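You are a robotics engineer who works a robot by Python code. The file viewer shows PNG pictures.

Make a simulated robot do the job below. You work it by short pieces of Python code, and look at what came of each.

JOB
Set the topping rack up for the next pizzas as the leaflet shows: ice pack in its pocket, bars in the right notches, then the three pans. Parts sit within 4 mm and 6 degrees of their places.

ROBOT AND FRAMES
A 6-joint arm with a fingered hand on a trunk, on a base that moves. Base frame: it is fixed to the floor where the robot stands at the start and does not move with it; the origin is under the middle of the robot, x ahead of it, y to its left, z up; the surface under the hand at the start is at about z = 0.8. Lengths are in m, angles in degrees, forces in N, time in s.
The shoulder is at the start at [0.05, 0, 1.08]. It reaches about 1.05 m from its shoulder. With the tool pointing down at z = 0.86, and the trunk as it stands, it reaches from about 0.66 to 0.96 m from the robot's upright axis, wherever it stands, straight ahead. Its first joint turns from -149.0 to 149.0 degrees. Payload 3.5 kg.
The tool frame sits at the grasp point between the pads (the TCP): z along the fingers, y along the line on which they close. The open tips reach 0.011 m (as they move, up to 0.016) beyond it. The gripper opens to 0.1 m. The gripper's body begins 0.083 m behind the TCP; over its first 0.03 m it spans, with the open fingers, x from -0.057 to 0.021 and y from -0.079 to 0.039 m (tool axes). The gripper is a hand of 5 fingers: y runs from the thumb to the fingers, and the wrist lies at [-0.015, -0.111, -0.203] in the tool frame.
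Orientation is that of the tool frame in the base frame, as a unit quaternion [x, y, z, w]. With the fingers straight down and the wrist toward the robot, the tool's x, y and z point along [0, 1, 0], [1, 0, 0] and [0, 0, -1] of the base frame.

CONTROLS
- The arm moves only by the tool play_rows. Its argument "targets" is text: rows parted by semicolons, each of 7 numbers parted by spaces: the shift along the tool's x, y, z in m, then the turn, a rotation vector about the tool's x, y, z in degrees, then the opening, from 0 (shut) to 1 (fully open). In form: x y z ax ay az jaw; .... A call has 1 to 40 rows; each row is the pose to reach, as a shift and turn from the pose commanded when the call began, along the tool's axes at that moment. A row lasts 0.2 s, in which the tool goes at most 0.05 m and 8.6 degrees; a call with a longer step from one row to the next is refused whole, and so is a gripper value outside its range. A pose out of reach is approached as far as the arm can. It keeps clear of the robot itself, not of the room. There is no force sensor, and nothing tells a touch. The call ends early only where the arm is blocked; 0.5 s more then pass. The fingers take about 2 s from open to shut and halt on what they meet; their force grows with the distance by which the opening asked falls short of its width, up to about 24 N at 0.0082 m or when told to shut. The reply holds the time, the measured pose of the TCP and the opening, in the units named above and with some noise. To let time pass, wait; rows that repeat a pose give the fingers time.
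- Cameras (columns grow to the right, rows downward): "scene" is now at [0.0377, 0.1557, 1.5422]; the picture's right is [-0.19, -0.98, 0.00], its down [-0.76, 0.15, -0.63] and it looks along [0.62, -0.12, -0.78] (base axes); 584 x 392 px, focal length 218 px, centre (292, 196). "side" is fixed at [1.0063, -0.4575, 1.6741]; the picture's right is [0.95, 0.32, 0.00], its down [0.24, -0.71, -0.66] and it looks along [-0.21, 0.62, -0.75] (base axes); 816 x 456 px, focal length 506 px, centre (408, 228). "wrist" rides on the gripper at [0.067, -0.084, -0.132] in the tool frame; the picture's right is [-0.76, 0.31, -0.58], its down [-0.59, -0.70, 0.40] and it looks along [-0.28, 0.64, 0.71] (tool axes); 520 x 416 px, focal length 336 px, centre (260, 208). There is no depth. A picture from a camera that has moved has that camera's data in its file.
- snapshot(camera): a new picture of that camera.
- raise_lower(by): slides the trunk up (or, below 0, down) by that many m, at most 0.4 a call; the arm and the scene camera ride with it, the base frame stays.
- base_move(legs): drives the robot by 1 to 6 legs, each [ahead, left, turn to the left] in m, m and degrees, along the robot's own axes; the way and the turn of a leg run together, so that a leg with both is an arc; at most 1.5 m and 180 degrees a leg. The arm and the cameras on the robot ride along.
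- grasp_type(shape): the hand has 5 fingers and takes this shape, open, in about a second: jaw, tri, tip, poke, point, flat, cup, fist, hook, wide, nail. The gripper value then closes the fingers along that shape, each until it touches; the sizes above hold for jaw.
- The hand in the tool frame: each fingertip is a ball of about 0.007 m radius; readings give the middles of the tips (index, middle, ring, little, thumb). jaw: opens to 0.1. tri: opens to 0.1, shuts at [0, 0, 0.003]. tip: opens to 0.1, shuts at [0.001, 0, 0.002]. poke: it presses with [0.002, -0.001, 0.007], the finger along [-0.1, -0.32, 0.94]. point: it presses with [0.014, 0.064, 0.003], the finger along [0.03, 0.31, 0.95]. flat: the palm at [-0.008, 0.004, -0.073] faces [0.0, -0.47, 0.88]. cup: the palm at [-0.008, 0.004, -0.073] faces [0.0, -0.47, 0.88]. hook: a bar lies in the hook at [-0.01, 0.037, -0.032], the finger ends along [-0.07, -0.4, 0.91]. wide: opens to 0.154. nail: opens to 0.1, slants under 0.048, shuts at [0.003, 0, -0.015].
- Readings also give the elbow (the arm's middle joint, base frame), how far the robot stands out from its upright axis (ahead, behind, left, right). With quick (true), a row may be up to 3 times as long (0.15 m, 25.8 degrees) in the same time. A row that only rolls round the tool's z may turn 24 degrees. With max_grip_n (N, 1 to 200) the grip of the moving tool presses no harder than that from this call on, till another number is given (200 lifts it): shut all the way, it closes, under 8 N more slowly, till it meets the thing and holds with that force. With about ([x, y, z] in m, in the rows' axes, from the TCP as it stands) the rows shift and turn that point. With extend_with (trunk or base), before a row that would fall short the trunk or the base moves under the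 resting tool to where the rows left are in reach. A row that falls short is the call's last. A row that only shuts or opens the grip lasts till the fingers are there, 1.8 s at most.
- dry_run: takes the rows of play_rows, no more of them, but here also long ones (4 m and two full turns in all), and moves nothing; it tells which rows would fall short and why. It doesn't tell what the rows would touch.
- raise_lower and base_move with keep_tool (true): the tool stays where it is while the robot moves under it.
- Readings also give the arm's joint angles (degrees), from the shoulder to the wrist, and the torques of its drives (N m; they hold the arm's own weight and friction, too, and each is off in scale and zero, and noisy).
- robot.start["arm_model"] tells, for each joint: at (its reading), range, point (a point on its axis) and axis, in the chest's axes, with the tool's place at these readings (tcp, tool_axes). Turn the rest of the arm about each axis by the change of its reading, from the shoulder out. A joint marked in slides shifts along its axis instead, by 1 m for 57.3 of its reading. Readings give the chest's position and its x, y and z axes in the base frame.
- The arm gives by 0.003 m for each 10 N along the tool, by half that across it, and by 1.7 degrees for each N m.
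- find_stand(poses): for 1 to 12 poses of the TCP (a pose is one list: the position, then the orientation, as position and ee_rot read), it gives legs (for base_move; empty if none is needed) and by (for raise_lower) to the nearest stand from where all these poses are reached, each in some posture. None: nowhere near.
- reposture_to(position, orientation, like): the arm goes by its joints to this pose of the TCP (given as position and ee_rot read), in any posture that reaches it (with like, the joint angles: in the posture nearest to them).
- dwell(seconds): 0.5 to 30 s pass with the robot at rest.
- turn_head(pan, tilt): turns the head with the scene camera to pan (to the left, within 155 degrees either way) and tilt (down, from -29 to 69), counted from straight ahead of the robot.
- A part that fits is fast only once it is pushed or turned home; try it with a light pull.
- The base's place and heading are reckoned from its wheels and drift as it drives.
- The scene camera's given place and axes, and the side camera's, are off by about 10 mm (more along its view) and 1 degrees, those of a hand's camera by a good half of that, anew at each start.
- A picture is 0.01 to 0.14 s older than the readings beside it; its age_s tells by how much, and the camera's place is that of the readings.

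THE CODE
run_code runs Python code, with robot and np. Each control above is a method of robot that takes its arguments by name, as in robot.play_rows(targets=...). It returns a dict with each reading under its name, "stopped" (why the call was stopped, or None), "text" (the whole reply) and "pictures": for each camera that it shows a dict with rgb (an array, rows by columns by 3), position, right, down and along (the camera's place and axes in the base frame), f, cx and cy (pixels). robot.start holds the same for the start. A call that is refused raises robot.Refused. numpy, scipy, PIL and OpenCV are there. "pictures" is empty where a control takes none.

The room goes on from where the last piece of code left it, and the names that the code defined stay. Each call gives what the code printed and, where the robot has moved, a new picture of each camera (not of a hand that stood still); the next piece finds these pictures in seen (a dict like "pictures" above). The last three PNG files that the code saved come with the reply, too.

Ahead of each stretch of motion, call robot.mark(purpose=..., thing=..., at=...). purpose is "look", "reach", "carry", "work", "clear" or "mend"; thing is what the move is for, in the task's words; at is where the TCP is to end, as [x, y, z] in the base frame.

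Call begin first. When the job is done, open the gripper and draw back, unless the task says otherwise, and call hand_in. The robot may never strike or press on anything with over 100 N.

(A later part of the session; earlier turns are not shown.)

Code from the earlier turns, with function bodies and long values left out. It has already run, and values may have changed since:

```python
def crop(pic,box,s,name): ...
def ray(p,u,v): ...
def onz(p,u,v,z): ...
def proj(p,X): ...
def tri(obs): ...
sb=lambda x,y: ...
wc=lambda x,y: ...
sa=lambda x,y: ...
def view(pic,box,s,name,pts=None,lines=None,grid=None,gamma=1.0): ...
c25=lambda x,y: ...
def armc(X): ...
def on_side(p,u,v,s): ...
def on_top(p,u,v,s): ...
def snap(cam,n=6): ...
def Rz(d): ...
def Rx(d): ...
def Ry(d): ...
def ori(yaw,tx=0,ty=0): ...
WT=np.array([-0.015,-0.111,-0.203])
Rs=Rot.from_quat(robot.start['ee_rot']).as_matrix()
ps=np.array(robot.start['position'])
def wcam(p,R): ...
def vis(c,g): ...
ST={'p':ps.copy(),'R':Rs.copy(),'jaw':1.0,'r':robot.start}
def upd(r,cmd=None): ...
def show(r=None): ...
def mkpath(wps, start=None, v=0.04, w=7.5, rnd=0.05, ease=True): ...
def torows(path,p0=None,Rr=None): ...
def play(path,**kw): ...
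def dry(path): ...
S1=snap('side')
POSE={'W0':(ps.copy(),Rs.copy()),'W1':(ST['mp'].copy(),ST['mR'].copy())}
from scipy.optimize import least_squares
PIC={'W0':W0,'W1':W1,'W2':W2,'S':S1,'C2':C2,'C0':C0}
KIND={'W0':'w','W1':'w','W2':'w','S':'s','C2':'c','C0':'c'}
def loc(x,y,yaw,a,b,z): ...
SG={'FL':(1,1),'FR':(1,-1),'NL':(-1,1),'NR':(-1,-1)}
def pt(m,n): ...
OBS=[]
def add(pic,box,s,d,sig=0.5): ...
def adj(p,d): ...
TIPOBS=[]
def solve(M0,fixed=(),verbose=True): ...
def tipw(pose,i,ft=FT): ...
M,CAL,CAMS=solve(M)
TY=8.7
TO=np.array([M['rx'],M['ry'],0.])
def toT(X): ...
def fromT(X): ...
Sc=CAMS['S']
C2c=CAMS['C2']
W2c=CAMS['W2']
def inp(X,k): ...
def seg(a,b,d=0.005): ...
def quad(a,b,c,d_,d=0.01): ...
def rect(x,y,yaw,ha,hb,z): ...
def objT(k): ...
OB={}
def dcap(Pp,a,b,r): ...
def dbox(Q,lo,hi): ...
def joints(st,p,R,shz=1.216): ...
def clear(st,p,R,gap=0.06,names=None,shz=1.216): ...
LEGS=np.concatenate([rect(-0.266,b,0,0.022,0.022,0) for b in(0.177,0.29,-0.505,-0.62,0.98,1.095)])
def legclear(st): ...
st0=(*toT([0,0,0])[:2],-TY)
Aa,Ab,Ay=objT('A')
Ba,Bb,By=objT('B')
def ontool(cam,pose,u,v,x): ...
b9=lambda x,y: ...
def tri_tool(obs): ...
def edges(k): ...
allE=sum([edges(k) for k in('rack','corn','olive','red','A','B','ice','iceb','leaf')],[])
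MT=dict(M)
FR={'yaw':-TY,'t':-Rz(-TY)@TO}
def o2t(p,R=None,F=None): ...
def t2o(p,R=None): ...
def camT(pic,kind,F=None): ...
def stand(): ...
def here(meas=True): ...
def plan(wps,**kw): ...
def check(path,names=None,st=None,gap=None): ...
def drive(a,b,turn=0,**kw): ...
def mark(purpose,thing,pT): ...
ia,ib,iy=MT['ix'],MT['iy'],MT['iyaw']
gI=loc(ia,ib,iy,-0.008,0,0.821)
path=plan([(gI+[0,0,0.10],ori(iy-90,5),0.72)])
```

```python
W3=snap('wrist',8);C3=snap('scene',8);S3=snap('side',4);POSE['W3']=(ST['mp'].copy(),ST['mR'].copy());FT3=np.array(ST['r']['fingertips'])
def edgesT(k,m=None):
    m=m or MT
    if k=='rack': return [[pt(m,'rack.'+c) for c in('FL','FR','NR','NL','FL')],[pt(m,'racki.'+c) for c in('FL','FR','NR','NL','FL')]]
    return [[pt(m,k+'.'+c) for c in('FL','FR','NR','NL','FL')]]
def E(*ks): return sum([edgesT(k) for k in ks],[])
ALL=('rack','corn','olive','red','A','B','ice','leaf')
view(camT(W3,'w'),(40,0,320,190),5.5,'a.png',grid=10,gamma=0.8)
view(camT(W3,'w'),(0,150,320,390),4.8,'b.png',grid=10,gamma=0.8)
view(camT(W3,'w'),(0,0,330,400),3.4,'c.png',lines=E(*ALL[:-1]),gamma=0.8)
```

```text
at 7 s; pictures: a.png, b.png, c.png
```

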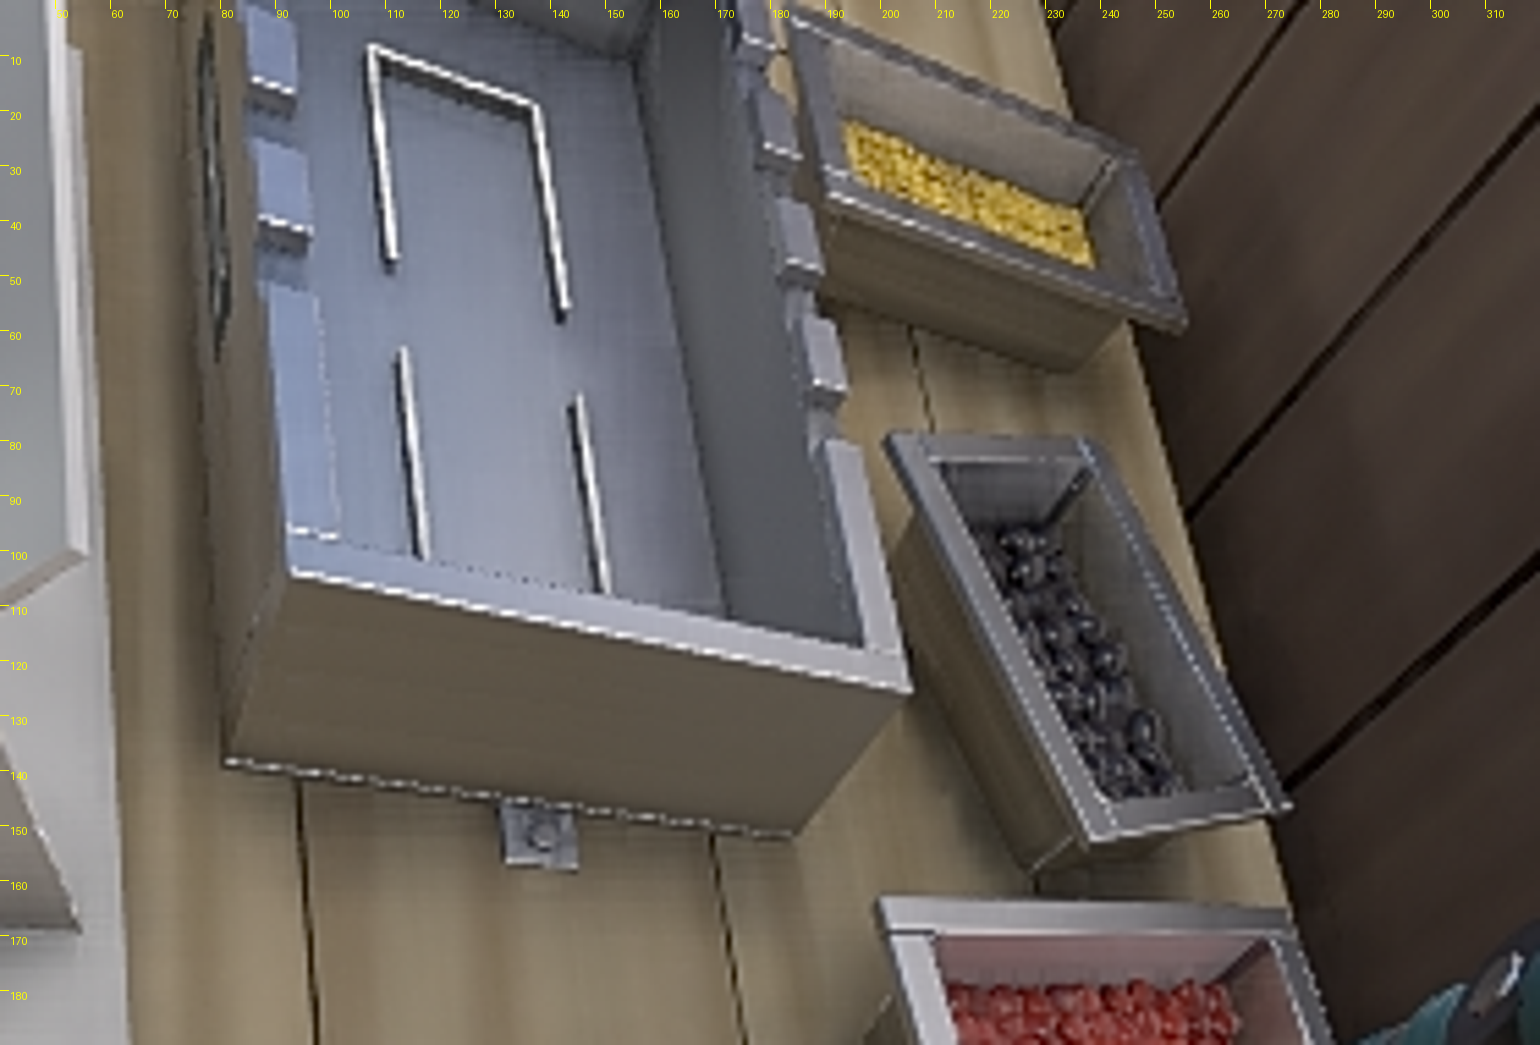

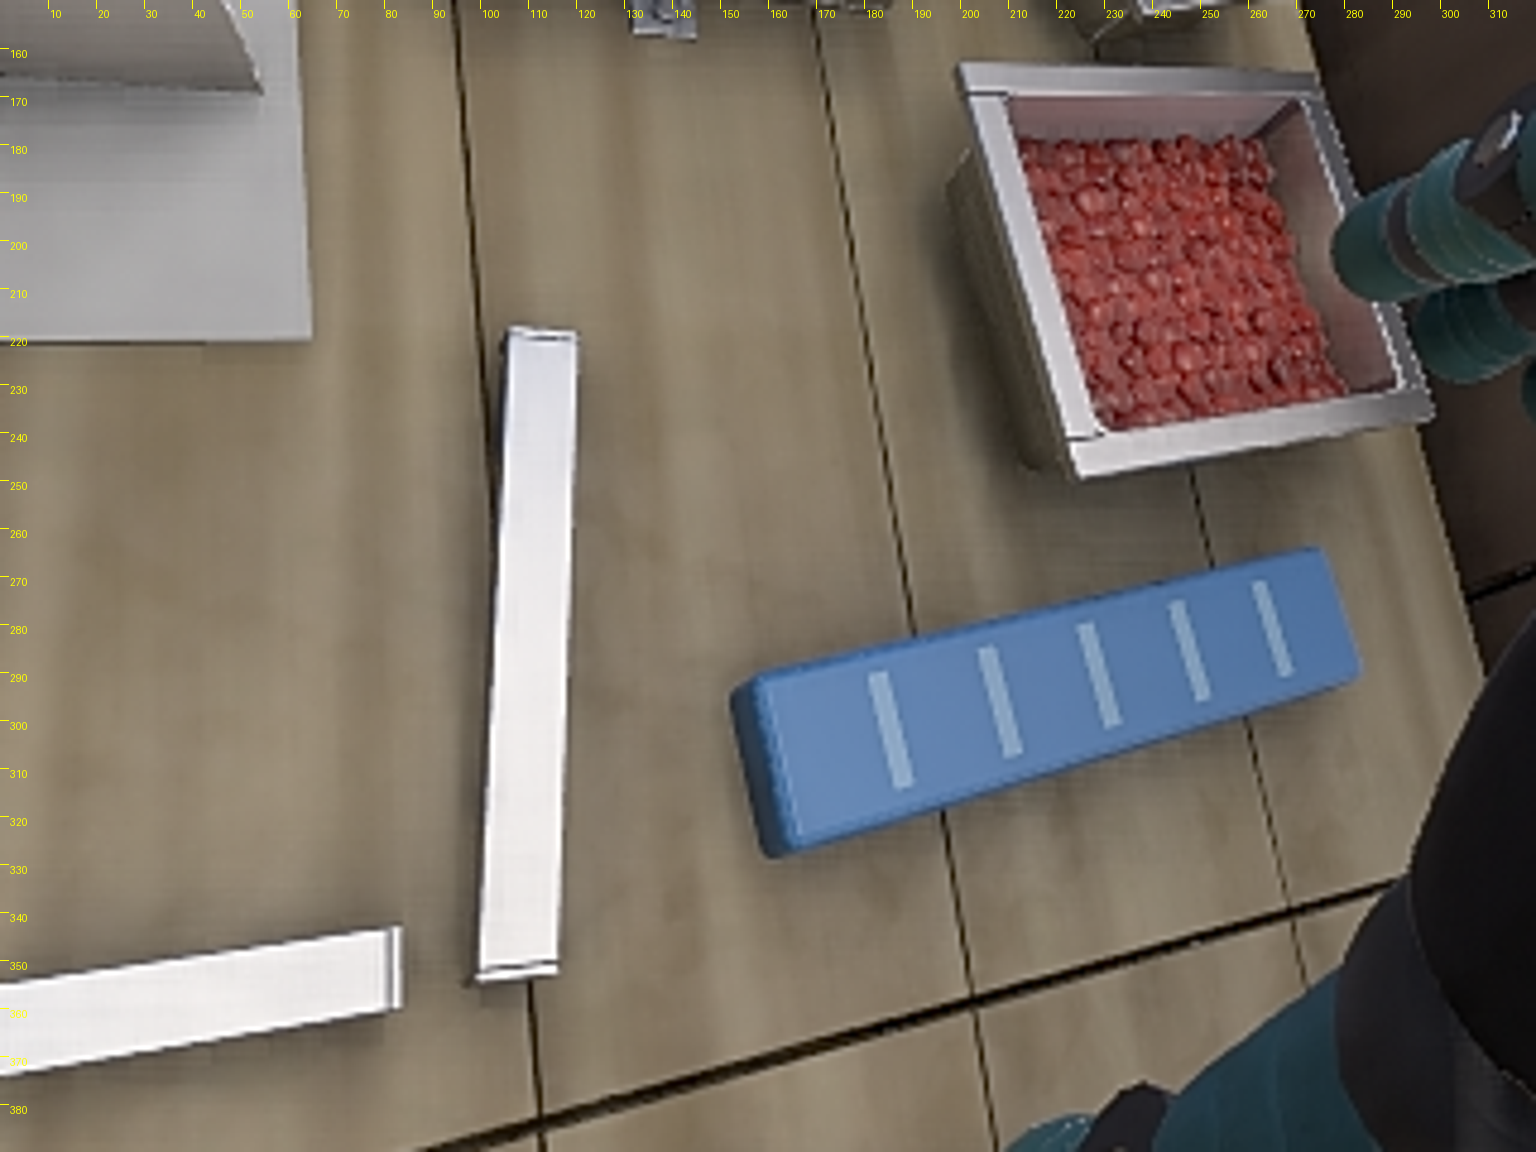

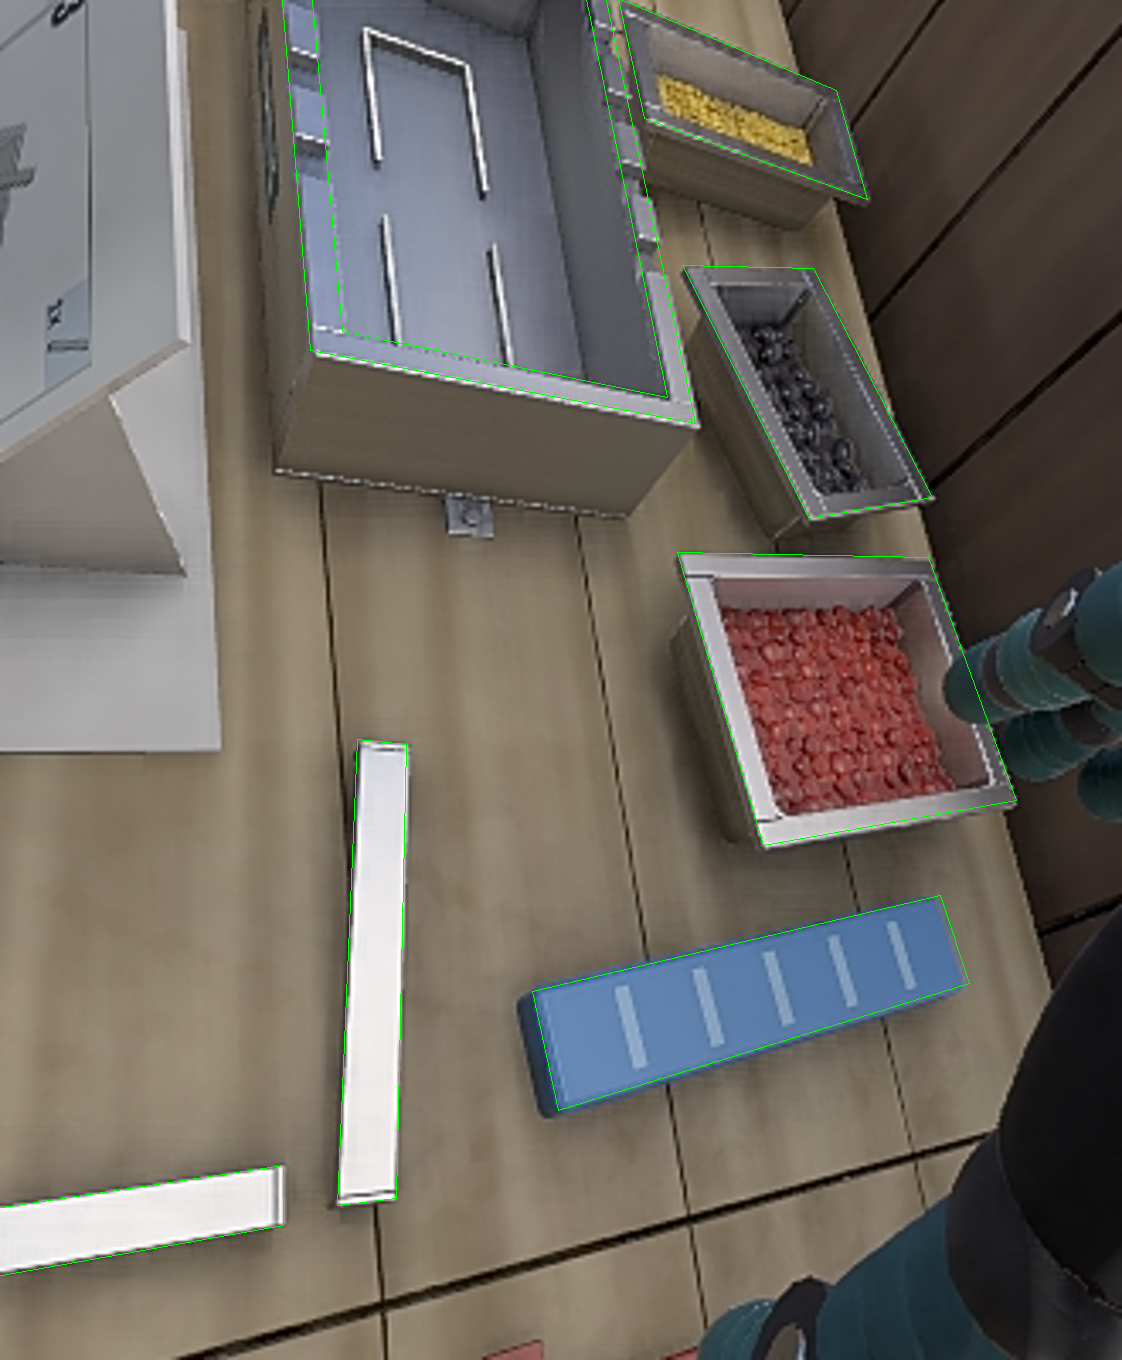

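```python
_pt=pt
def pt(m,n):
    k,c=n.split('.')
    if k=='st':
        i=int(c[0]);s=1 if c[1]=='L' else -1
        return loc(m['ix'],m['iy'],m['iyaw'],(i-2)*m['sp'],s*m['sl'],m['zt']+m['ih'])
    if k=='pk':
        sa,sb_=SG[c];return loc(m['rx'],m['ry'],m['ryaw'],sa*m['ka'],sb_*m['kb'],m['zt']+m['kz'])
    if k=='pe':
        sa,sb_=SG[c];return loc(m['rx'],m['ry'],m['ryaw'],sa*m['ka'],sb_*m['kg'],m['zt']+m['kz'])
    return _pt(m,n)
M.update(sp=0.04,sl=0.018,ka=0.03,kb=0.124,kg=0.02,kz=0.012)
PIC['W3']=W3;KIND['W3']='w';PIC['C3']=C3;KIND['C3']='c'
STAND={k:0 for k in PIC};STAND['W3']=STAND['C3']=1
add('W3',(40,0),5.5,{'rack.NR':(288,574),'rack.FR':(912,692),'racki.FR':(865,646),'rackb.NR':(222,765),'rackb.FR':(797,838),'corn.FR':(1189,326),'corn.FL':(1140,150),'corn.NR':(828,197),'olive.NL':(883,433),'olive.FL':(1093,437),'olive.FR':(1292,805),'olive.NR':(1093,840),'red.NL':(877,897),
  'pk.NL':(372,47),'pk.FL':(536,107),'pe.NL':(393,260),'pe.FL':(566,310),'pe.NR':(403,349),'pe.FR':(578,395)})
add('W3',(0,150),4.8,{'red.NR':(1080,478),'red.FR':(1436,416),'B.FL':(509,326),'B.FR':(579,331),'B.NR':(558,974),'B.NL':(478,983),'A.FL':(402,926),'A.FR':(402,1007),
 'st.0L':(878,673),'st.0R':(904,788),'st.1L':(988,647),'st.1R':(1013,756),'st.2L':(1087,623),'st.2R':(1113,726),'st.3L':(1178,601),'st.3R':(1203,699),'st.4L':(1260,582),'st.4R':(1286,675)},0.4)
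add('W3',(0,150),4.8,{'ice.FL':(1321,543),'ice.FR':(1365,677)},1.0)
add('S',(225,295),4.6,{'st.0L':(901,354),'st.0R':(893,446),'st.1L':(1004,362),'st.1R':(1000,455),'st.2L':(1108,370),'st.2R':(1108,464),'st.3L':(1213,378),'st.3R':(1215,472),'st.4L':(1319,386),'st.4R':(1323,481)},0.4)
add('S',(340,65),6,{'pk.NL':(555,568),'pk.FL':(694,584),'pe.NL':(519,735),'pe.FL':(666,754),'pe.NR':(503,801),'pe.FR':(653,823)})
add('W0',(0,170),5,{'pk.FR':(979,410),'pe.FL':(521,182),'pe.FR':(664,257)},0.7)
add('W0',(0,0),5,{'pk.FL':(120,834)},0.7)
TIPOBS.append(('S',tipw(POSE['W3'],4),283.5,300.5,1.5))
def moved(c,d,ctr):
    Q=Rz(np.degrees(d[2]));q=dict(c);q['position']=Q@(c['position']-ctr)+ctr+[d[0],d[1],0]
    for k in('right','down','along'): q[k]=Q@c[k]
    return q
def solve(M0,fixed=(),verbose=True):
    keys=[k for k in M0 if k not in fixed];pn=list(PIC);ns=max(STAND.values())
    def unpack(x):
        m=dict(M0);m.update(zip(keys,x[:len(keys)]));r=x[len(keys):]
        cal={k:r[6*i:6*i+6] for i,k in enumerate('wsc')};per={k:r[18+6*i:24+6*i] for i,k in enumerate(pn)}
        dr=np.vstack([np.zeros(3),r[18+6*len(pn):].reshape(-1,3)])
        return m,cal,per,dr
    sg={'w':np.r_[.004,.004,.008,[.009]*3],'s':np.r_[.008,.008,.015,[.015]*3],'c':np.r_[.008,.008,.015,[.015]*3]}
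    sp={'w':np.r_[[.0005]*3,[.0015]*3],'s':np.r_[[1e-5]*6],'c':np.r_[[.001]*3,[.002]*3]}
    def f(x,det=False):
        m,cal,per,dr=unpack(x);cams={k:moved(adj(PIC[k],cal[KIND[k]]+per[k]),dr[STAND[k]],TO) for k in pn};r=[]
        for pic,n,u,v,s in OBS: r.append((proj(cams[pic],pt(m,n))-[u,v])/s)
        for pic,X,u,v,s in TIPOBS: r.append((proj(cams[pic],X)-[u,v])/s)
        if det: return r,cams
        r+= [cal[k]/sg[k] for k in 'wsc']+[per[k]/sp[KIND[k]] for k in pn]+[[(m['zt']-0.8)/0.015]]+[(dr[1:]/[.015,.015,.015]).ravel()]
        return np.concatenate(r)
    x0=np.r_[[M0[k] for k in keys],np.zeros(18+6*len(pn)+3*ns)]
    s=least_squares(f,x0,loss='soft_l1',f_scale=2,x_scale='jac');m,cal,per,dr=unpack(s.x);r,cams=f(s.x,True)
    cov=np.linalg.pinv(s.jac.T@s.jac);sd=np.sqrt(np.diag(cov))
    if verbose:
        print('rms',np.sqrt(np.mean(np.square(r))));print(', '.join('%s %.4f(%.4f)'%(k,m[k],sd[i]) for i,k in enumerate(keys)))
        for k in 'wsc':print(k,cal[k][:3]*1000,np.degrees(cal[k][3:]))
        print('drift',dr*[1000,1000,57.3])
        for o,e in zip(OBS+TIPOBS,r):
            if np.abs(e).max()>2.2: print(o[:2],e*o[4])
    return m,cal,cams,dr
TIPOBS.pop()
M,CAL,CAMS,DR=solve(M)
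view(camT(C3,'c'),(95,160,335,330),6.2,'a.png',lines=E(*ALL))
view(camT(S3,'s'),(240,190,420,320),7,'b.png',pts=[o2t(tipw(POSE['W3'],i)) for i in range(5)],gamma=0.7)
```

```text
rms 0.6704152477225053
zt 0.7994(0.0018), rx 0.7913(0.0012), ry 0.3853(0.0012), ryaw 8.6164(0.2386), Ha 0.0914(0.0004), Hb 0.1929(0.0008), rh 0.0939(0.0009), ta 0.0137(0.0004), tb 0.0135(0.0005), zf 0.0041(0.0017), n1 0.0815(0.0004), n2 0.0271(0.0002), nw 0.0237(0.0003), pa 0.0881(0.0004), ps 0.0533(0.0003), pl 0.0807(0.0005), ph 0.0632(0.0009), cx 0.9806(0.0019), cy 0.5345(0.0022), cyaw 8.6792(0.2731), ox 1.0086(0.0015), oy 0.2973(0.0017), oyaw -64.9677(0.2905), tx 1.0176(0.0016), ty 0.0915(0.0015), tyaw 14.2194(0.2885), Ax 0.6695(0.0016), Ay -0.1548(0.0016), Ayaw 5.4070(0.3302), Bx 0.7904(0.0014), By -0.0549(0.0013), Byaw 92.1811(0.2775), bl 0.0959(0.0005), bw 0.0102(0.0002), bh 0.0161(0.0015), ix 0.9763(0.0018), iy -0.0667(0.0016), iyaw 13.9520(0.2711), il 0.1202(0.0008), iw 0.0262(0.0007), ih 0.0265(0.0012), lx 0.5017(0.0014), ly 0.2122(0.0011), lyaw 9.0464(0.2553), lw 0.2108(0.0010), lh 0.2657(0.0015), ld 0.1495(0.0012), sp 0.0403(0.0002), sl 0.0185(0.0002), ka 0.0302(0.0003), kb 0.1230(0.0008), kg 0.0203(0.0004), kz 0.0119(0.0009)
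w [-2.4273 -7.0304 -8.3767] [-0.0325 -0.6777  0.0276]
s [-5.3564 -3.9375  0.743 ] [0.1168 0.0915 0.0327]
c [-3.7098  1.9906  1.5998] [0.1027 0.5278 0.4369]
drift [[ 0.      0.      0.    ]
 [-1.7865  0.3781  0.1674]]
('W0', 'olive.NR') [0.1921 1.2252]
('W1', 'rackb.NR') [ 2.8306 -0.2143]
('W3', 'olive.FL') [1.1818 0.1492]
at 7 s; pictures: a.png, b.png
```

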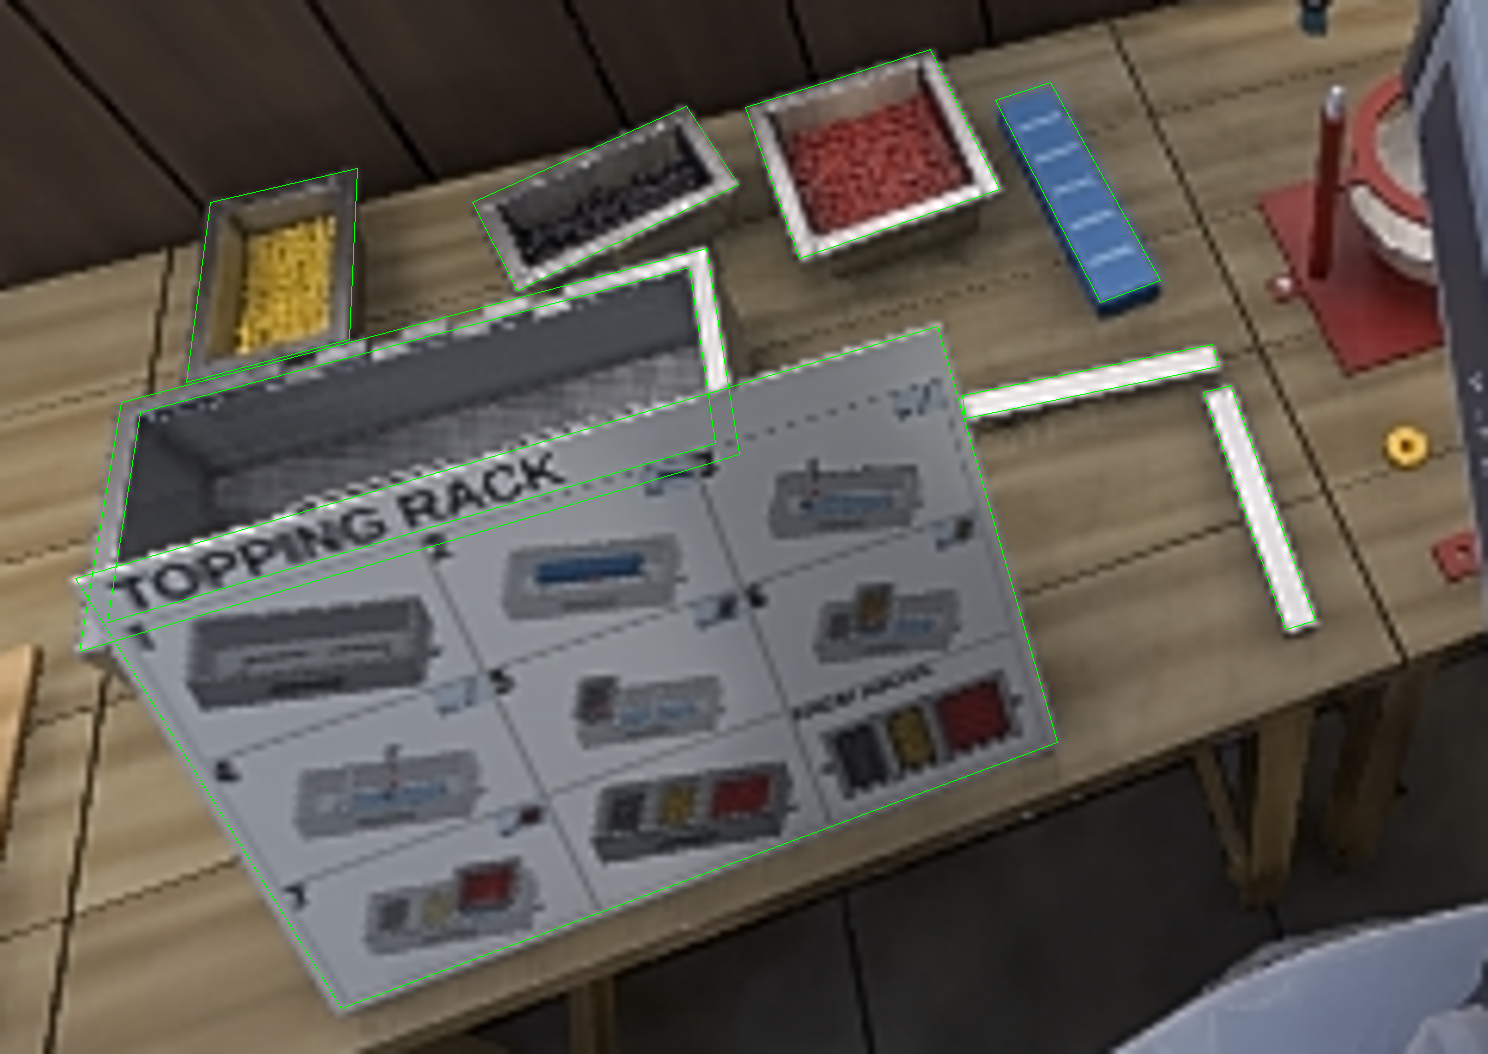

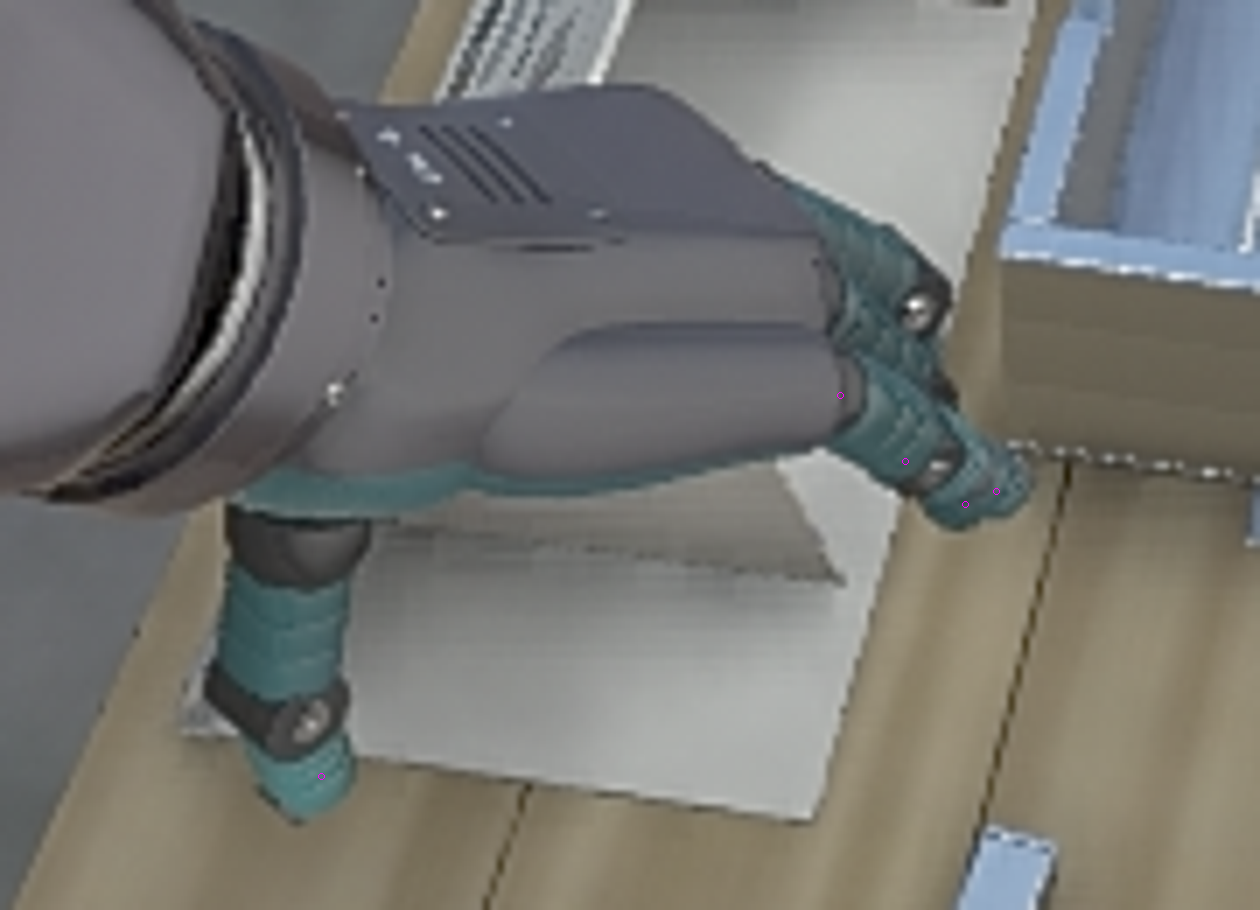

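```python
def setMT():
    MT.update(M)
    for k in 'rcotABil':
        q=toT([M[k+'x'],M[k+'y'],0]);MT[k+'x'],MT[k+'y']=q[:2];MT[k+'yaw']=M[k+'yaw']-TY
setMT()
def nudge(d,ctr=np.zeros(3)):
    # true = rotate about ctr by d[2] (deg), shift d[:2]; all in T
    Q=Rz(d[2]);FR['t']=Q@(FR['t']-ctr)+ctr+[d[0],d[1],0];FR['yaw']+=d[2]
dd=Rz(-TY)@np.array([DR[1][0],DR[1][1],0]);nudge([dd[0],dd[1],np.degrees(DR[1][2])])
ia,ib,iy=MT['ix'],MT['iy'],MT['iyaw'];print(ia,ib,iy)
gI=loc(ia,ib,iy,-0.006,0,0.821)
mark('reach','ice pack',gI)
path=plan([(gI+[0,0,0.085],ori(iy-90,4),0.72)])
check(path);play(path);show()
W4=snap('wrist');S4=snap('side');POSE['W4']=(ST['mp'].copy(),ST['mR'].copy())
def tipsT(): 
    p,R=here();return [p+R@np.array(t) for t in ST['r']['fingertips']]
print(np.array(tipsT()))
view(camT(W4,'w'),(0,0,520,416),2.6,'a.png',lines=E('ice','red','A','B'),pts=tipsT()+[pt(MT,'st.%d%s'%(i,s)) for i in range(5) for s in 'LR'],gamma=0.8)
view(camT(S4,'s'),(330,200,600,430),5,'b.png',lines=E('ice','red'),pts=tipsT(),gamma=0.8)
```

```text
0.11420927100599099 -0.47437644250524424 5.252004698120178
rows 20 L 0.505 0.722 j6 60 88 j7 -57 98 {'red': (39, 'thumb', 19)}
err mm [-0.2  0.1  0.2] deg [-0.17 -0.16  0.01]
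  stopped None
  time 12.4
  position [0.9708, -0.0689, 0.9062]
  ee_rot [0.992, 0.12, -0.003, -0.033]
  finger_gap 0.0699
  fingertips [[0.0067, 0.0426, 0.0034], [-0.0112, 0.043, 0.004], [-0.0275, 0.0442, 0.0015], [-0.0427, 0.0434, -0.0164], [-0.0001, -0.0439, 0.0027]]
  joint angles [-17.6, 81.9, 0.0, 14.0, -33.0, -85.3, 97.7]
  joint torques [0.64, 18.73, -0.06, -4.02, -0.64, 0.04, 0.12]
  trunk travel left (down, up) [-0.713, -0.003]
  robot x, y, heading [0.2016, -0.1975, -0.0]
  chest position [0.1993, -0.1952, 1.2165]
[[ 0.1186 -0.5163  0.9   ]
 [ 0.1009 -0.5183  0.8993]
 [ 0.0847 -0.5211  0.9017]
 [ 0.0696 -0.5229  0.9196]
 [ 0.104  -0.431   0.9064]]
at 12 s; pictures: scene, wrist, side, a.png, b.png
```

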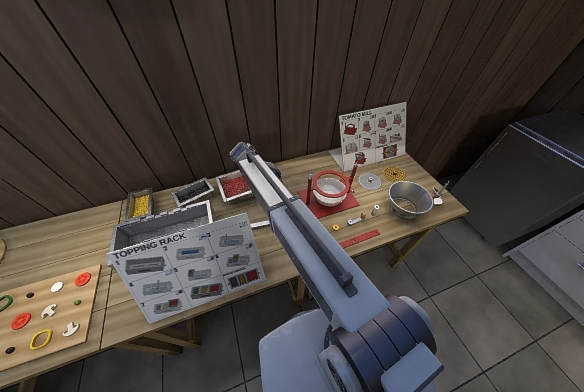

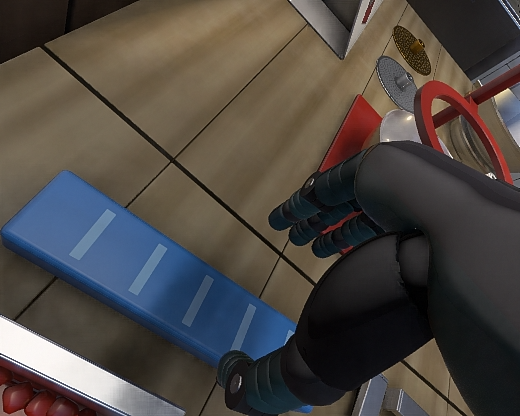

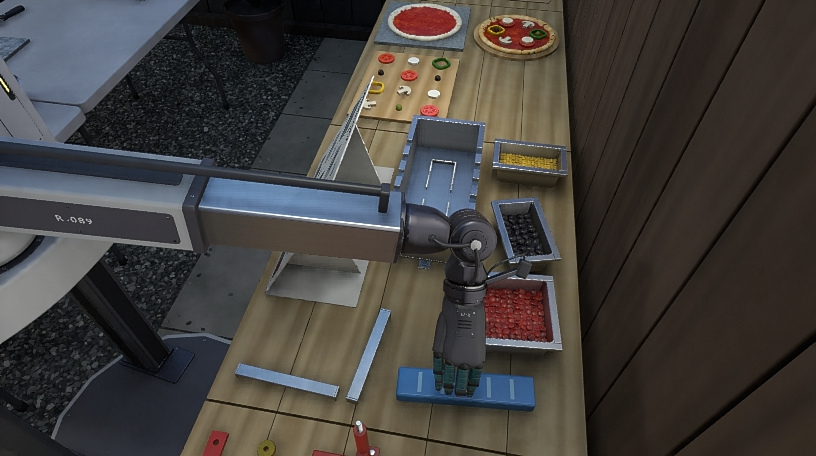

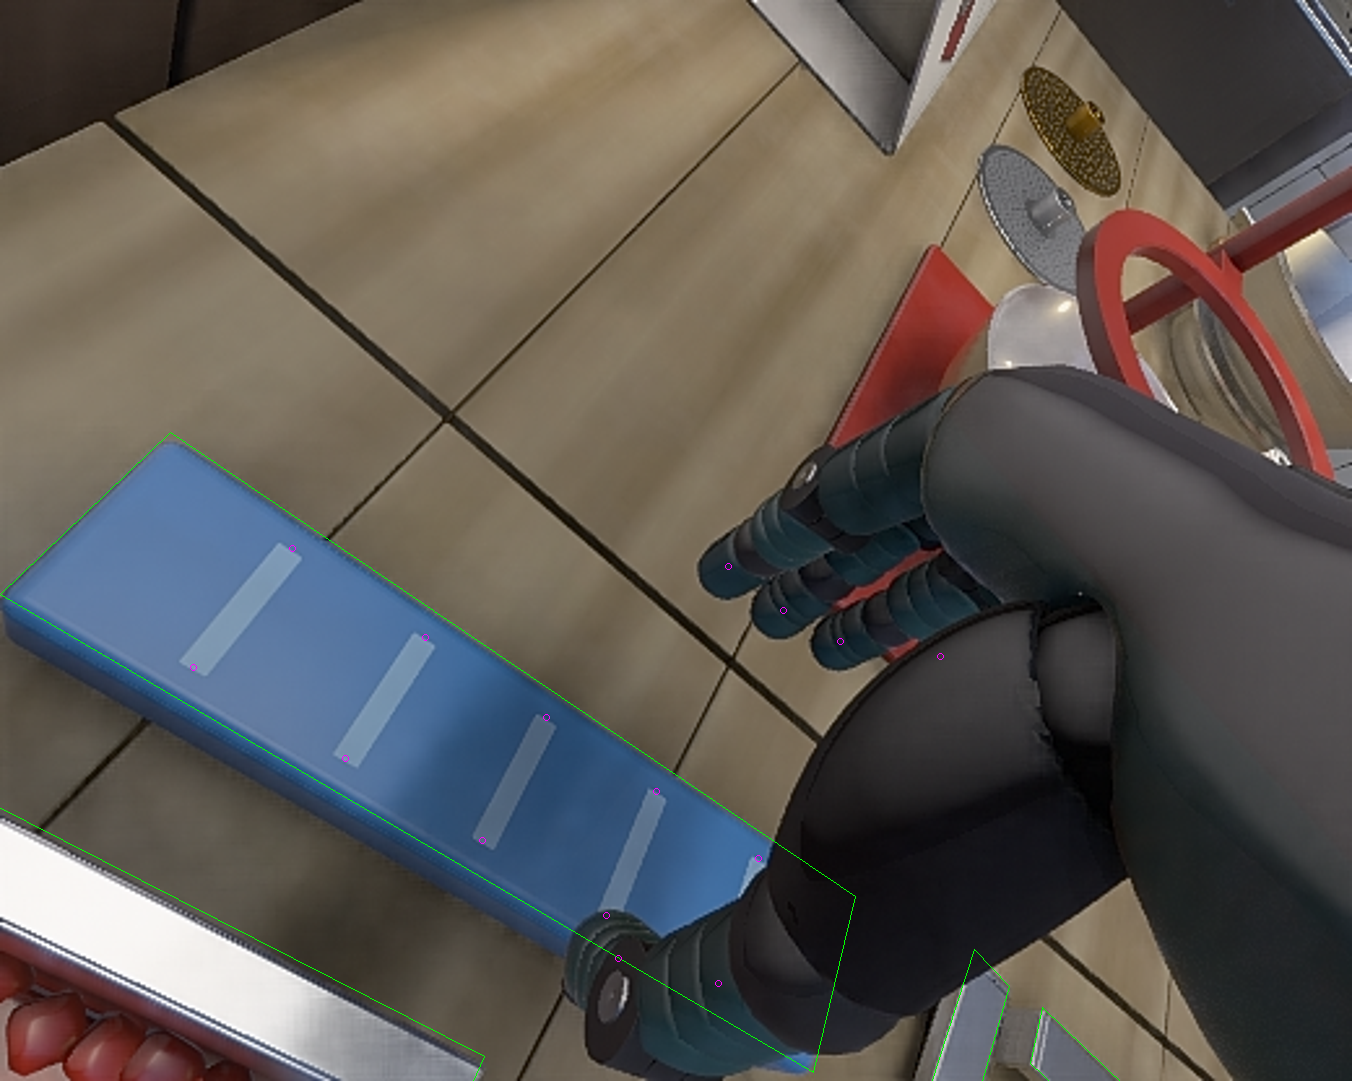

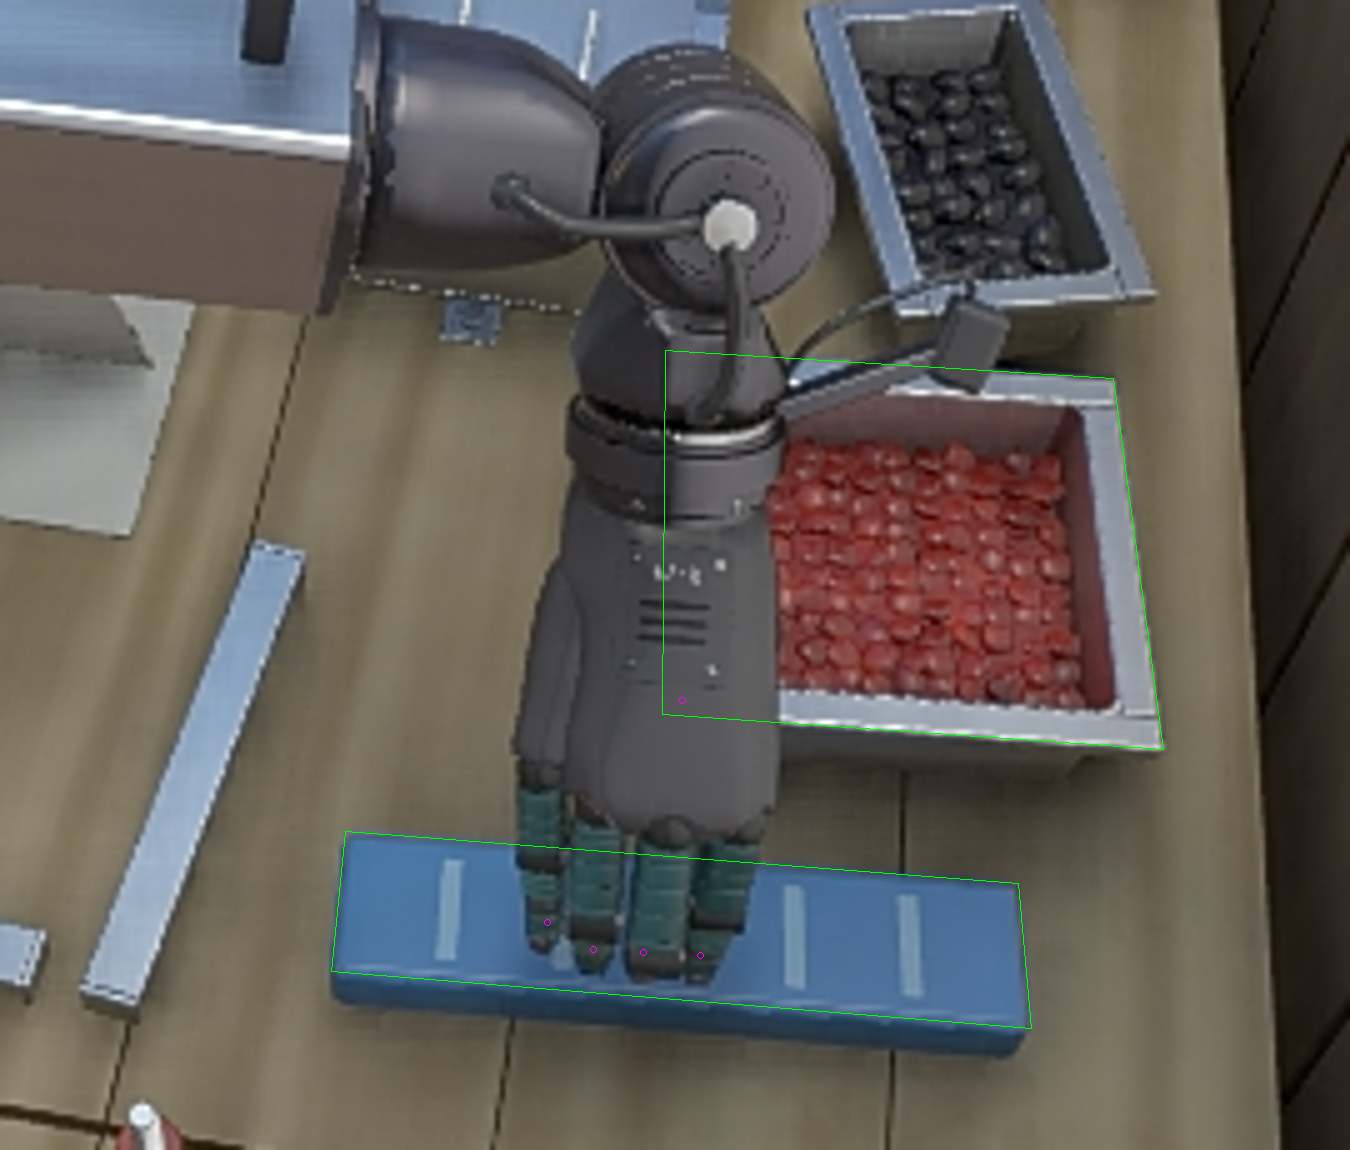

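```python
gI=loc(ia,ib,iy,-0.005,0,0.8195);RI=ori(iy-90,3)
path=plan([(gI,RI,0.68)],v=0.03)
check(path);play(path)
play(plan([(gI,RI,0.0)]));show();print(np.array(tipsT()))
W5=snap('wrist');POSE['W5']=(ST['mp'].copy(),ST['mR'].copy())
view(camT(W5,'w'),(0,0,520,416),2.6,'a.png',lines=E('ice','red'),pts=tipsT()+[pt(MT,'st.%d%s'%(i,s)) for i in range(5) for s in 'LR'],gamma=0.8)
```

```text
rows 5 L 0.725 0.741 j6 80 85 j7 98 102 {'leaf': (42, 'slide', 2), 'red': (1, 'thumb', 3)}
err mm [-1.6  2.1  1.5] deg [0.33 0.14 0.13]
err mm [-1.6  2.1  1.8] deg [0.33 0.14 0.13]
  stopped None
  time 15.1
  position [0.9703, -0.0667, 0.8213]
  ee_rot [0.992, 0.121, -0.004, -0.029]
  finger_gap 0.051
  fingertips [[0.0053, 0.0298, 0.0037], [-0.0104, 0.0304, 0.0036], [-0.0275, 0.032, 0.0005], [-0.0421, 0.0321, -0.0123], [-0.0006, -0.0355, 0.0025]]
  joint angles [-17.8, 75.4, 0.0, 15.0, -34.0, -80.1, 101.4]
  joint torques [0.38, 18.68, 0.51, -6.4, -0.7, 0.01, 0.11]
  trunk travel left (down, up) [-0.713, -0.003]
  robot x, y, heading [0.2016, -0.1975, -0.0]
  chest position [0.1993, -0.1952, 1.2165]
[[ 0.116  -0.5014  0.8159]
 [ 0.1004 -0.5035  0.8159]
 [ 0.0835 -0.5069  0.819 ]
 [ 0.0691 -0.5091  0.8317]
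 [ 0.104  -0.4371  0.8209]]
at 15 s; pictures: scene, wrist, side, a.png
```

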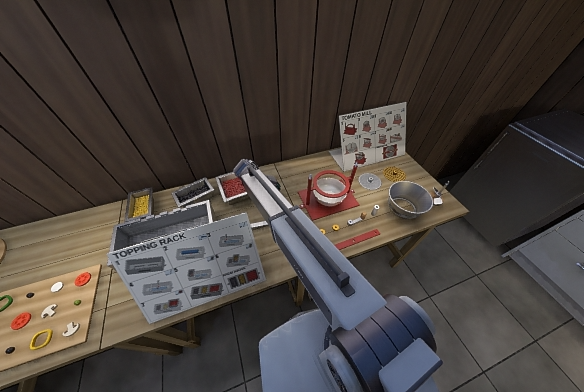

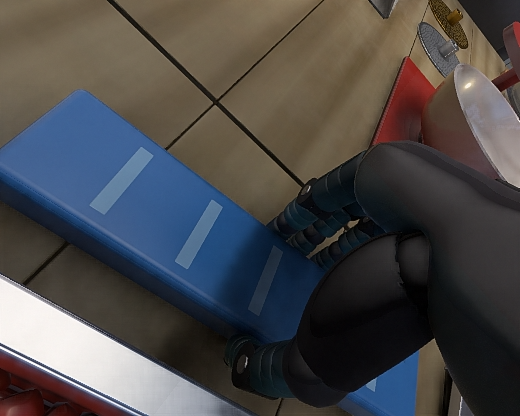

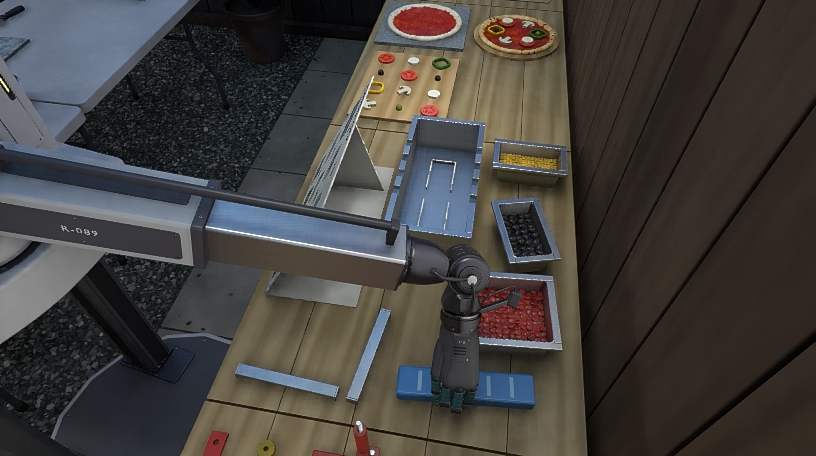

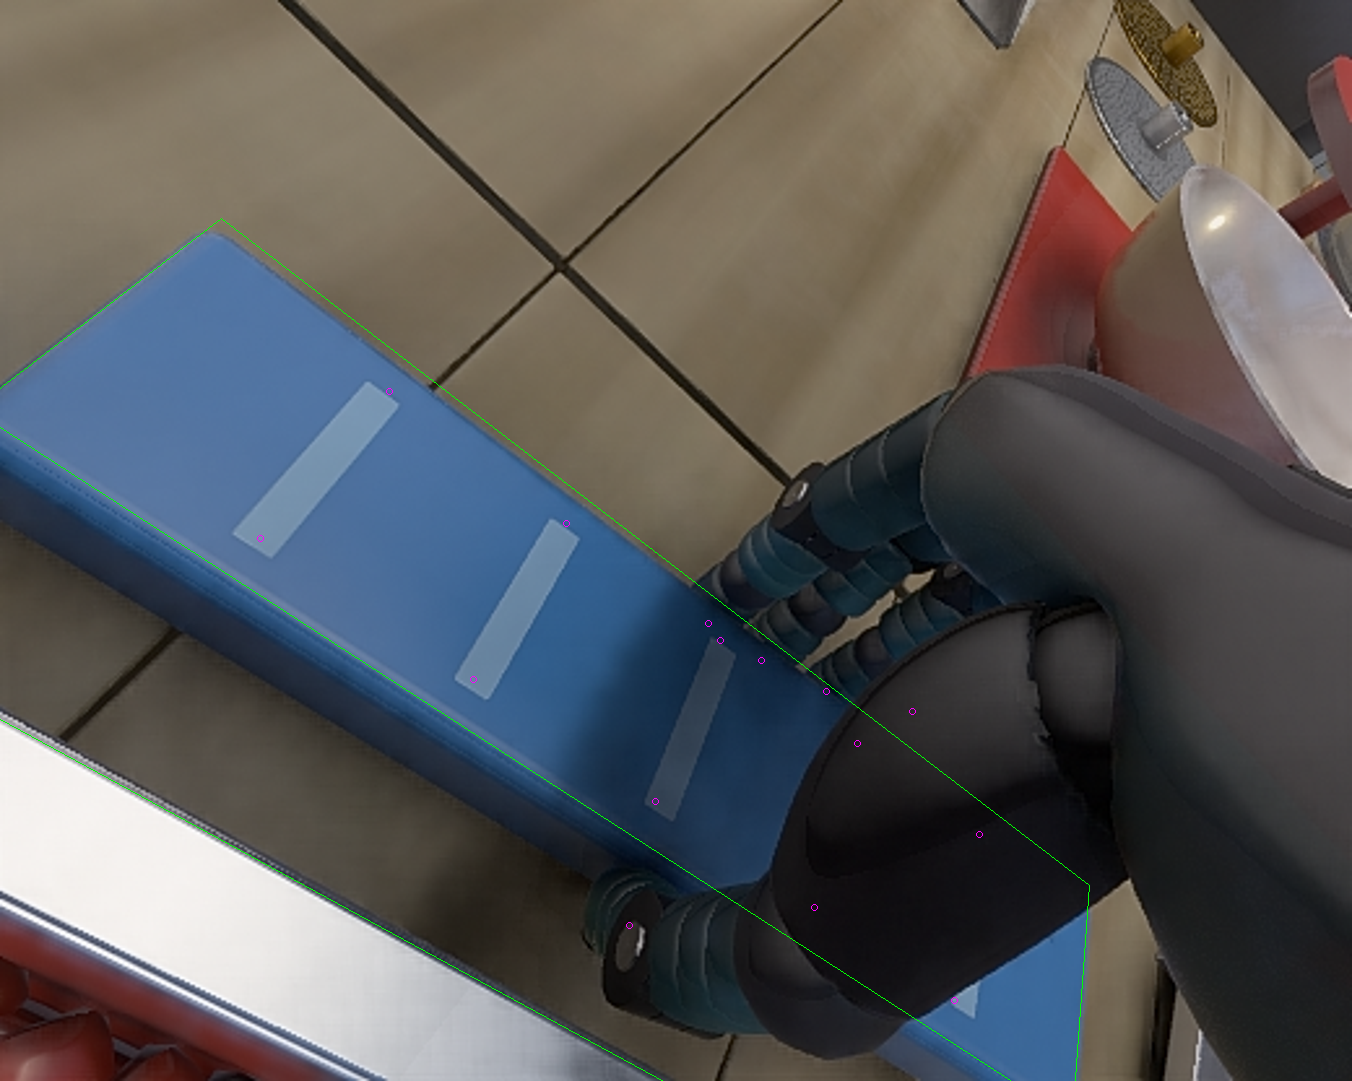

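```python
pG,RG=here()
for st in [(-0.645,0.355,-8.7),(-0.64,0.36,-8.7),(-0.635,0.365,-8.7)]:
    print(st,legclear(st),clear(st,(0.003,0.006,0.826),ori(-180,3.3),0.06),clear(st,(0.003,0.006,0.97),ori(-180,3.3),0.06))
mark('carry','ice pack',(0.003,0.006,0.826))
path=plan([(gI+[0,-0.002,0.085],RI,0.0),((0.045,-0.44,0.975),ori(-125,3),0.0)],v=0.035,rnd=0.03)
check(path,gap=0.05);play(path);show()
W6=snap('wrist');POSE['W6']=(ST['mp'].copy(),ST['mR'].copy())
view(W6,(0,0,520,416),2.6,'a.png',gamma=0.8)
```

```text
(-0.645, 0.355, -8.7) 49 {'L': np.float64(0.791), 'j5': -14, 'j6': 107, 'j7': 154, 'leaf': (16, 'slide'), 'rack': (18, 'thumb')} {'L': np.float64(0.771), 'j5': -15, 'j6': 117, 'j7': 152}
(-0.64, 0.36, -8.7) 44 {'L': np.float64(0.788), 'j5': -14, 'j6': 107, 'j7': 154, 'leaf': (18, 'slide'), 'rack': (18, 'thumb')} {'L': np.float64(0.768), 'j5': -16, 'j6': 117, 'j7': 151}
(-0.635, 0.365, -8.7) 40 {'L': np.float64(0.786), 'j5': -15, 'j6': 107, 'j7': 153, 'leaf': (20, 'slide'), 'rack': (18, 'thumb')} {'L': np.float64(0.766), 'j5': -16, 'j6': 117, 'j7': 150}
rows 10 L 0.724 0.737 j6 81 112 j7 100 132 {'leaf': (42, 'slide', 0), 'red': (11, 'thumb', 0)}
err mm [-1.8 -1.3  1.3] deg [0.08 0.09 0.09]
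  stopped None
  time 17.5
  position [0.9015, -0.0452, 0.9763]
  ee_rot [0.973, -0.228, 0.005, -0.026]
  finger_gap 0.0423
  fingertips [[0.0053, 0.0298, 0.0037], [-0.0114, 0.0296, 0.0038], [-0.0279, 0.03, 0.0002], [-0.0424, 0.0274, -0.0114], [0.0018, -0.0342, 0.0032]]
  joint angles [-19.8, 87.4, 0.0, 14.2, -24.4, -111.6, 132.1]
  joint torques [0.58, 21.42, 0.42, -1.1, -0.72, -0.63, 0.06]
  trunk travel left (down, up) [-0.713, -0.003]
  robot x, y, heading [0.2016, -0.1975, -0.0]
  chest position [0.1995, -0.195, 1.2165]
at 18 s; pictures: scene, wrist, side, a.png
```

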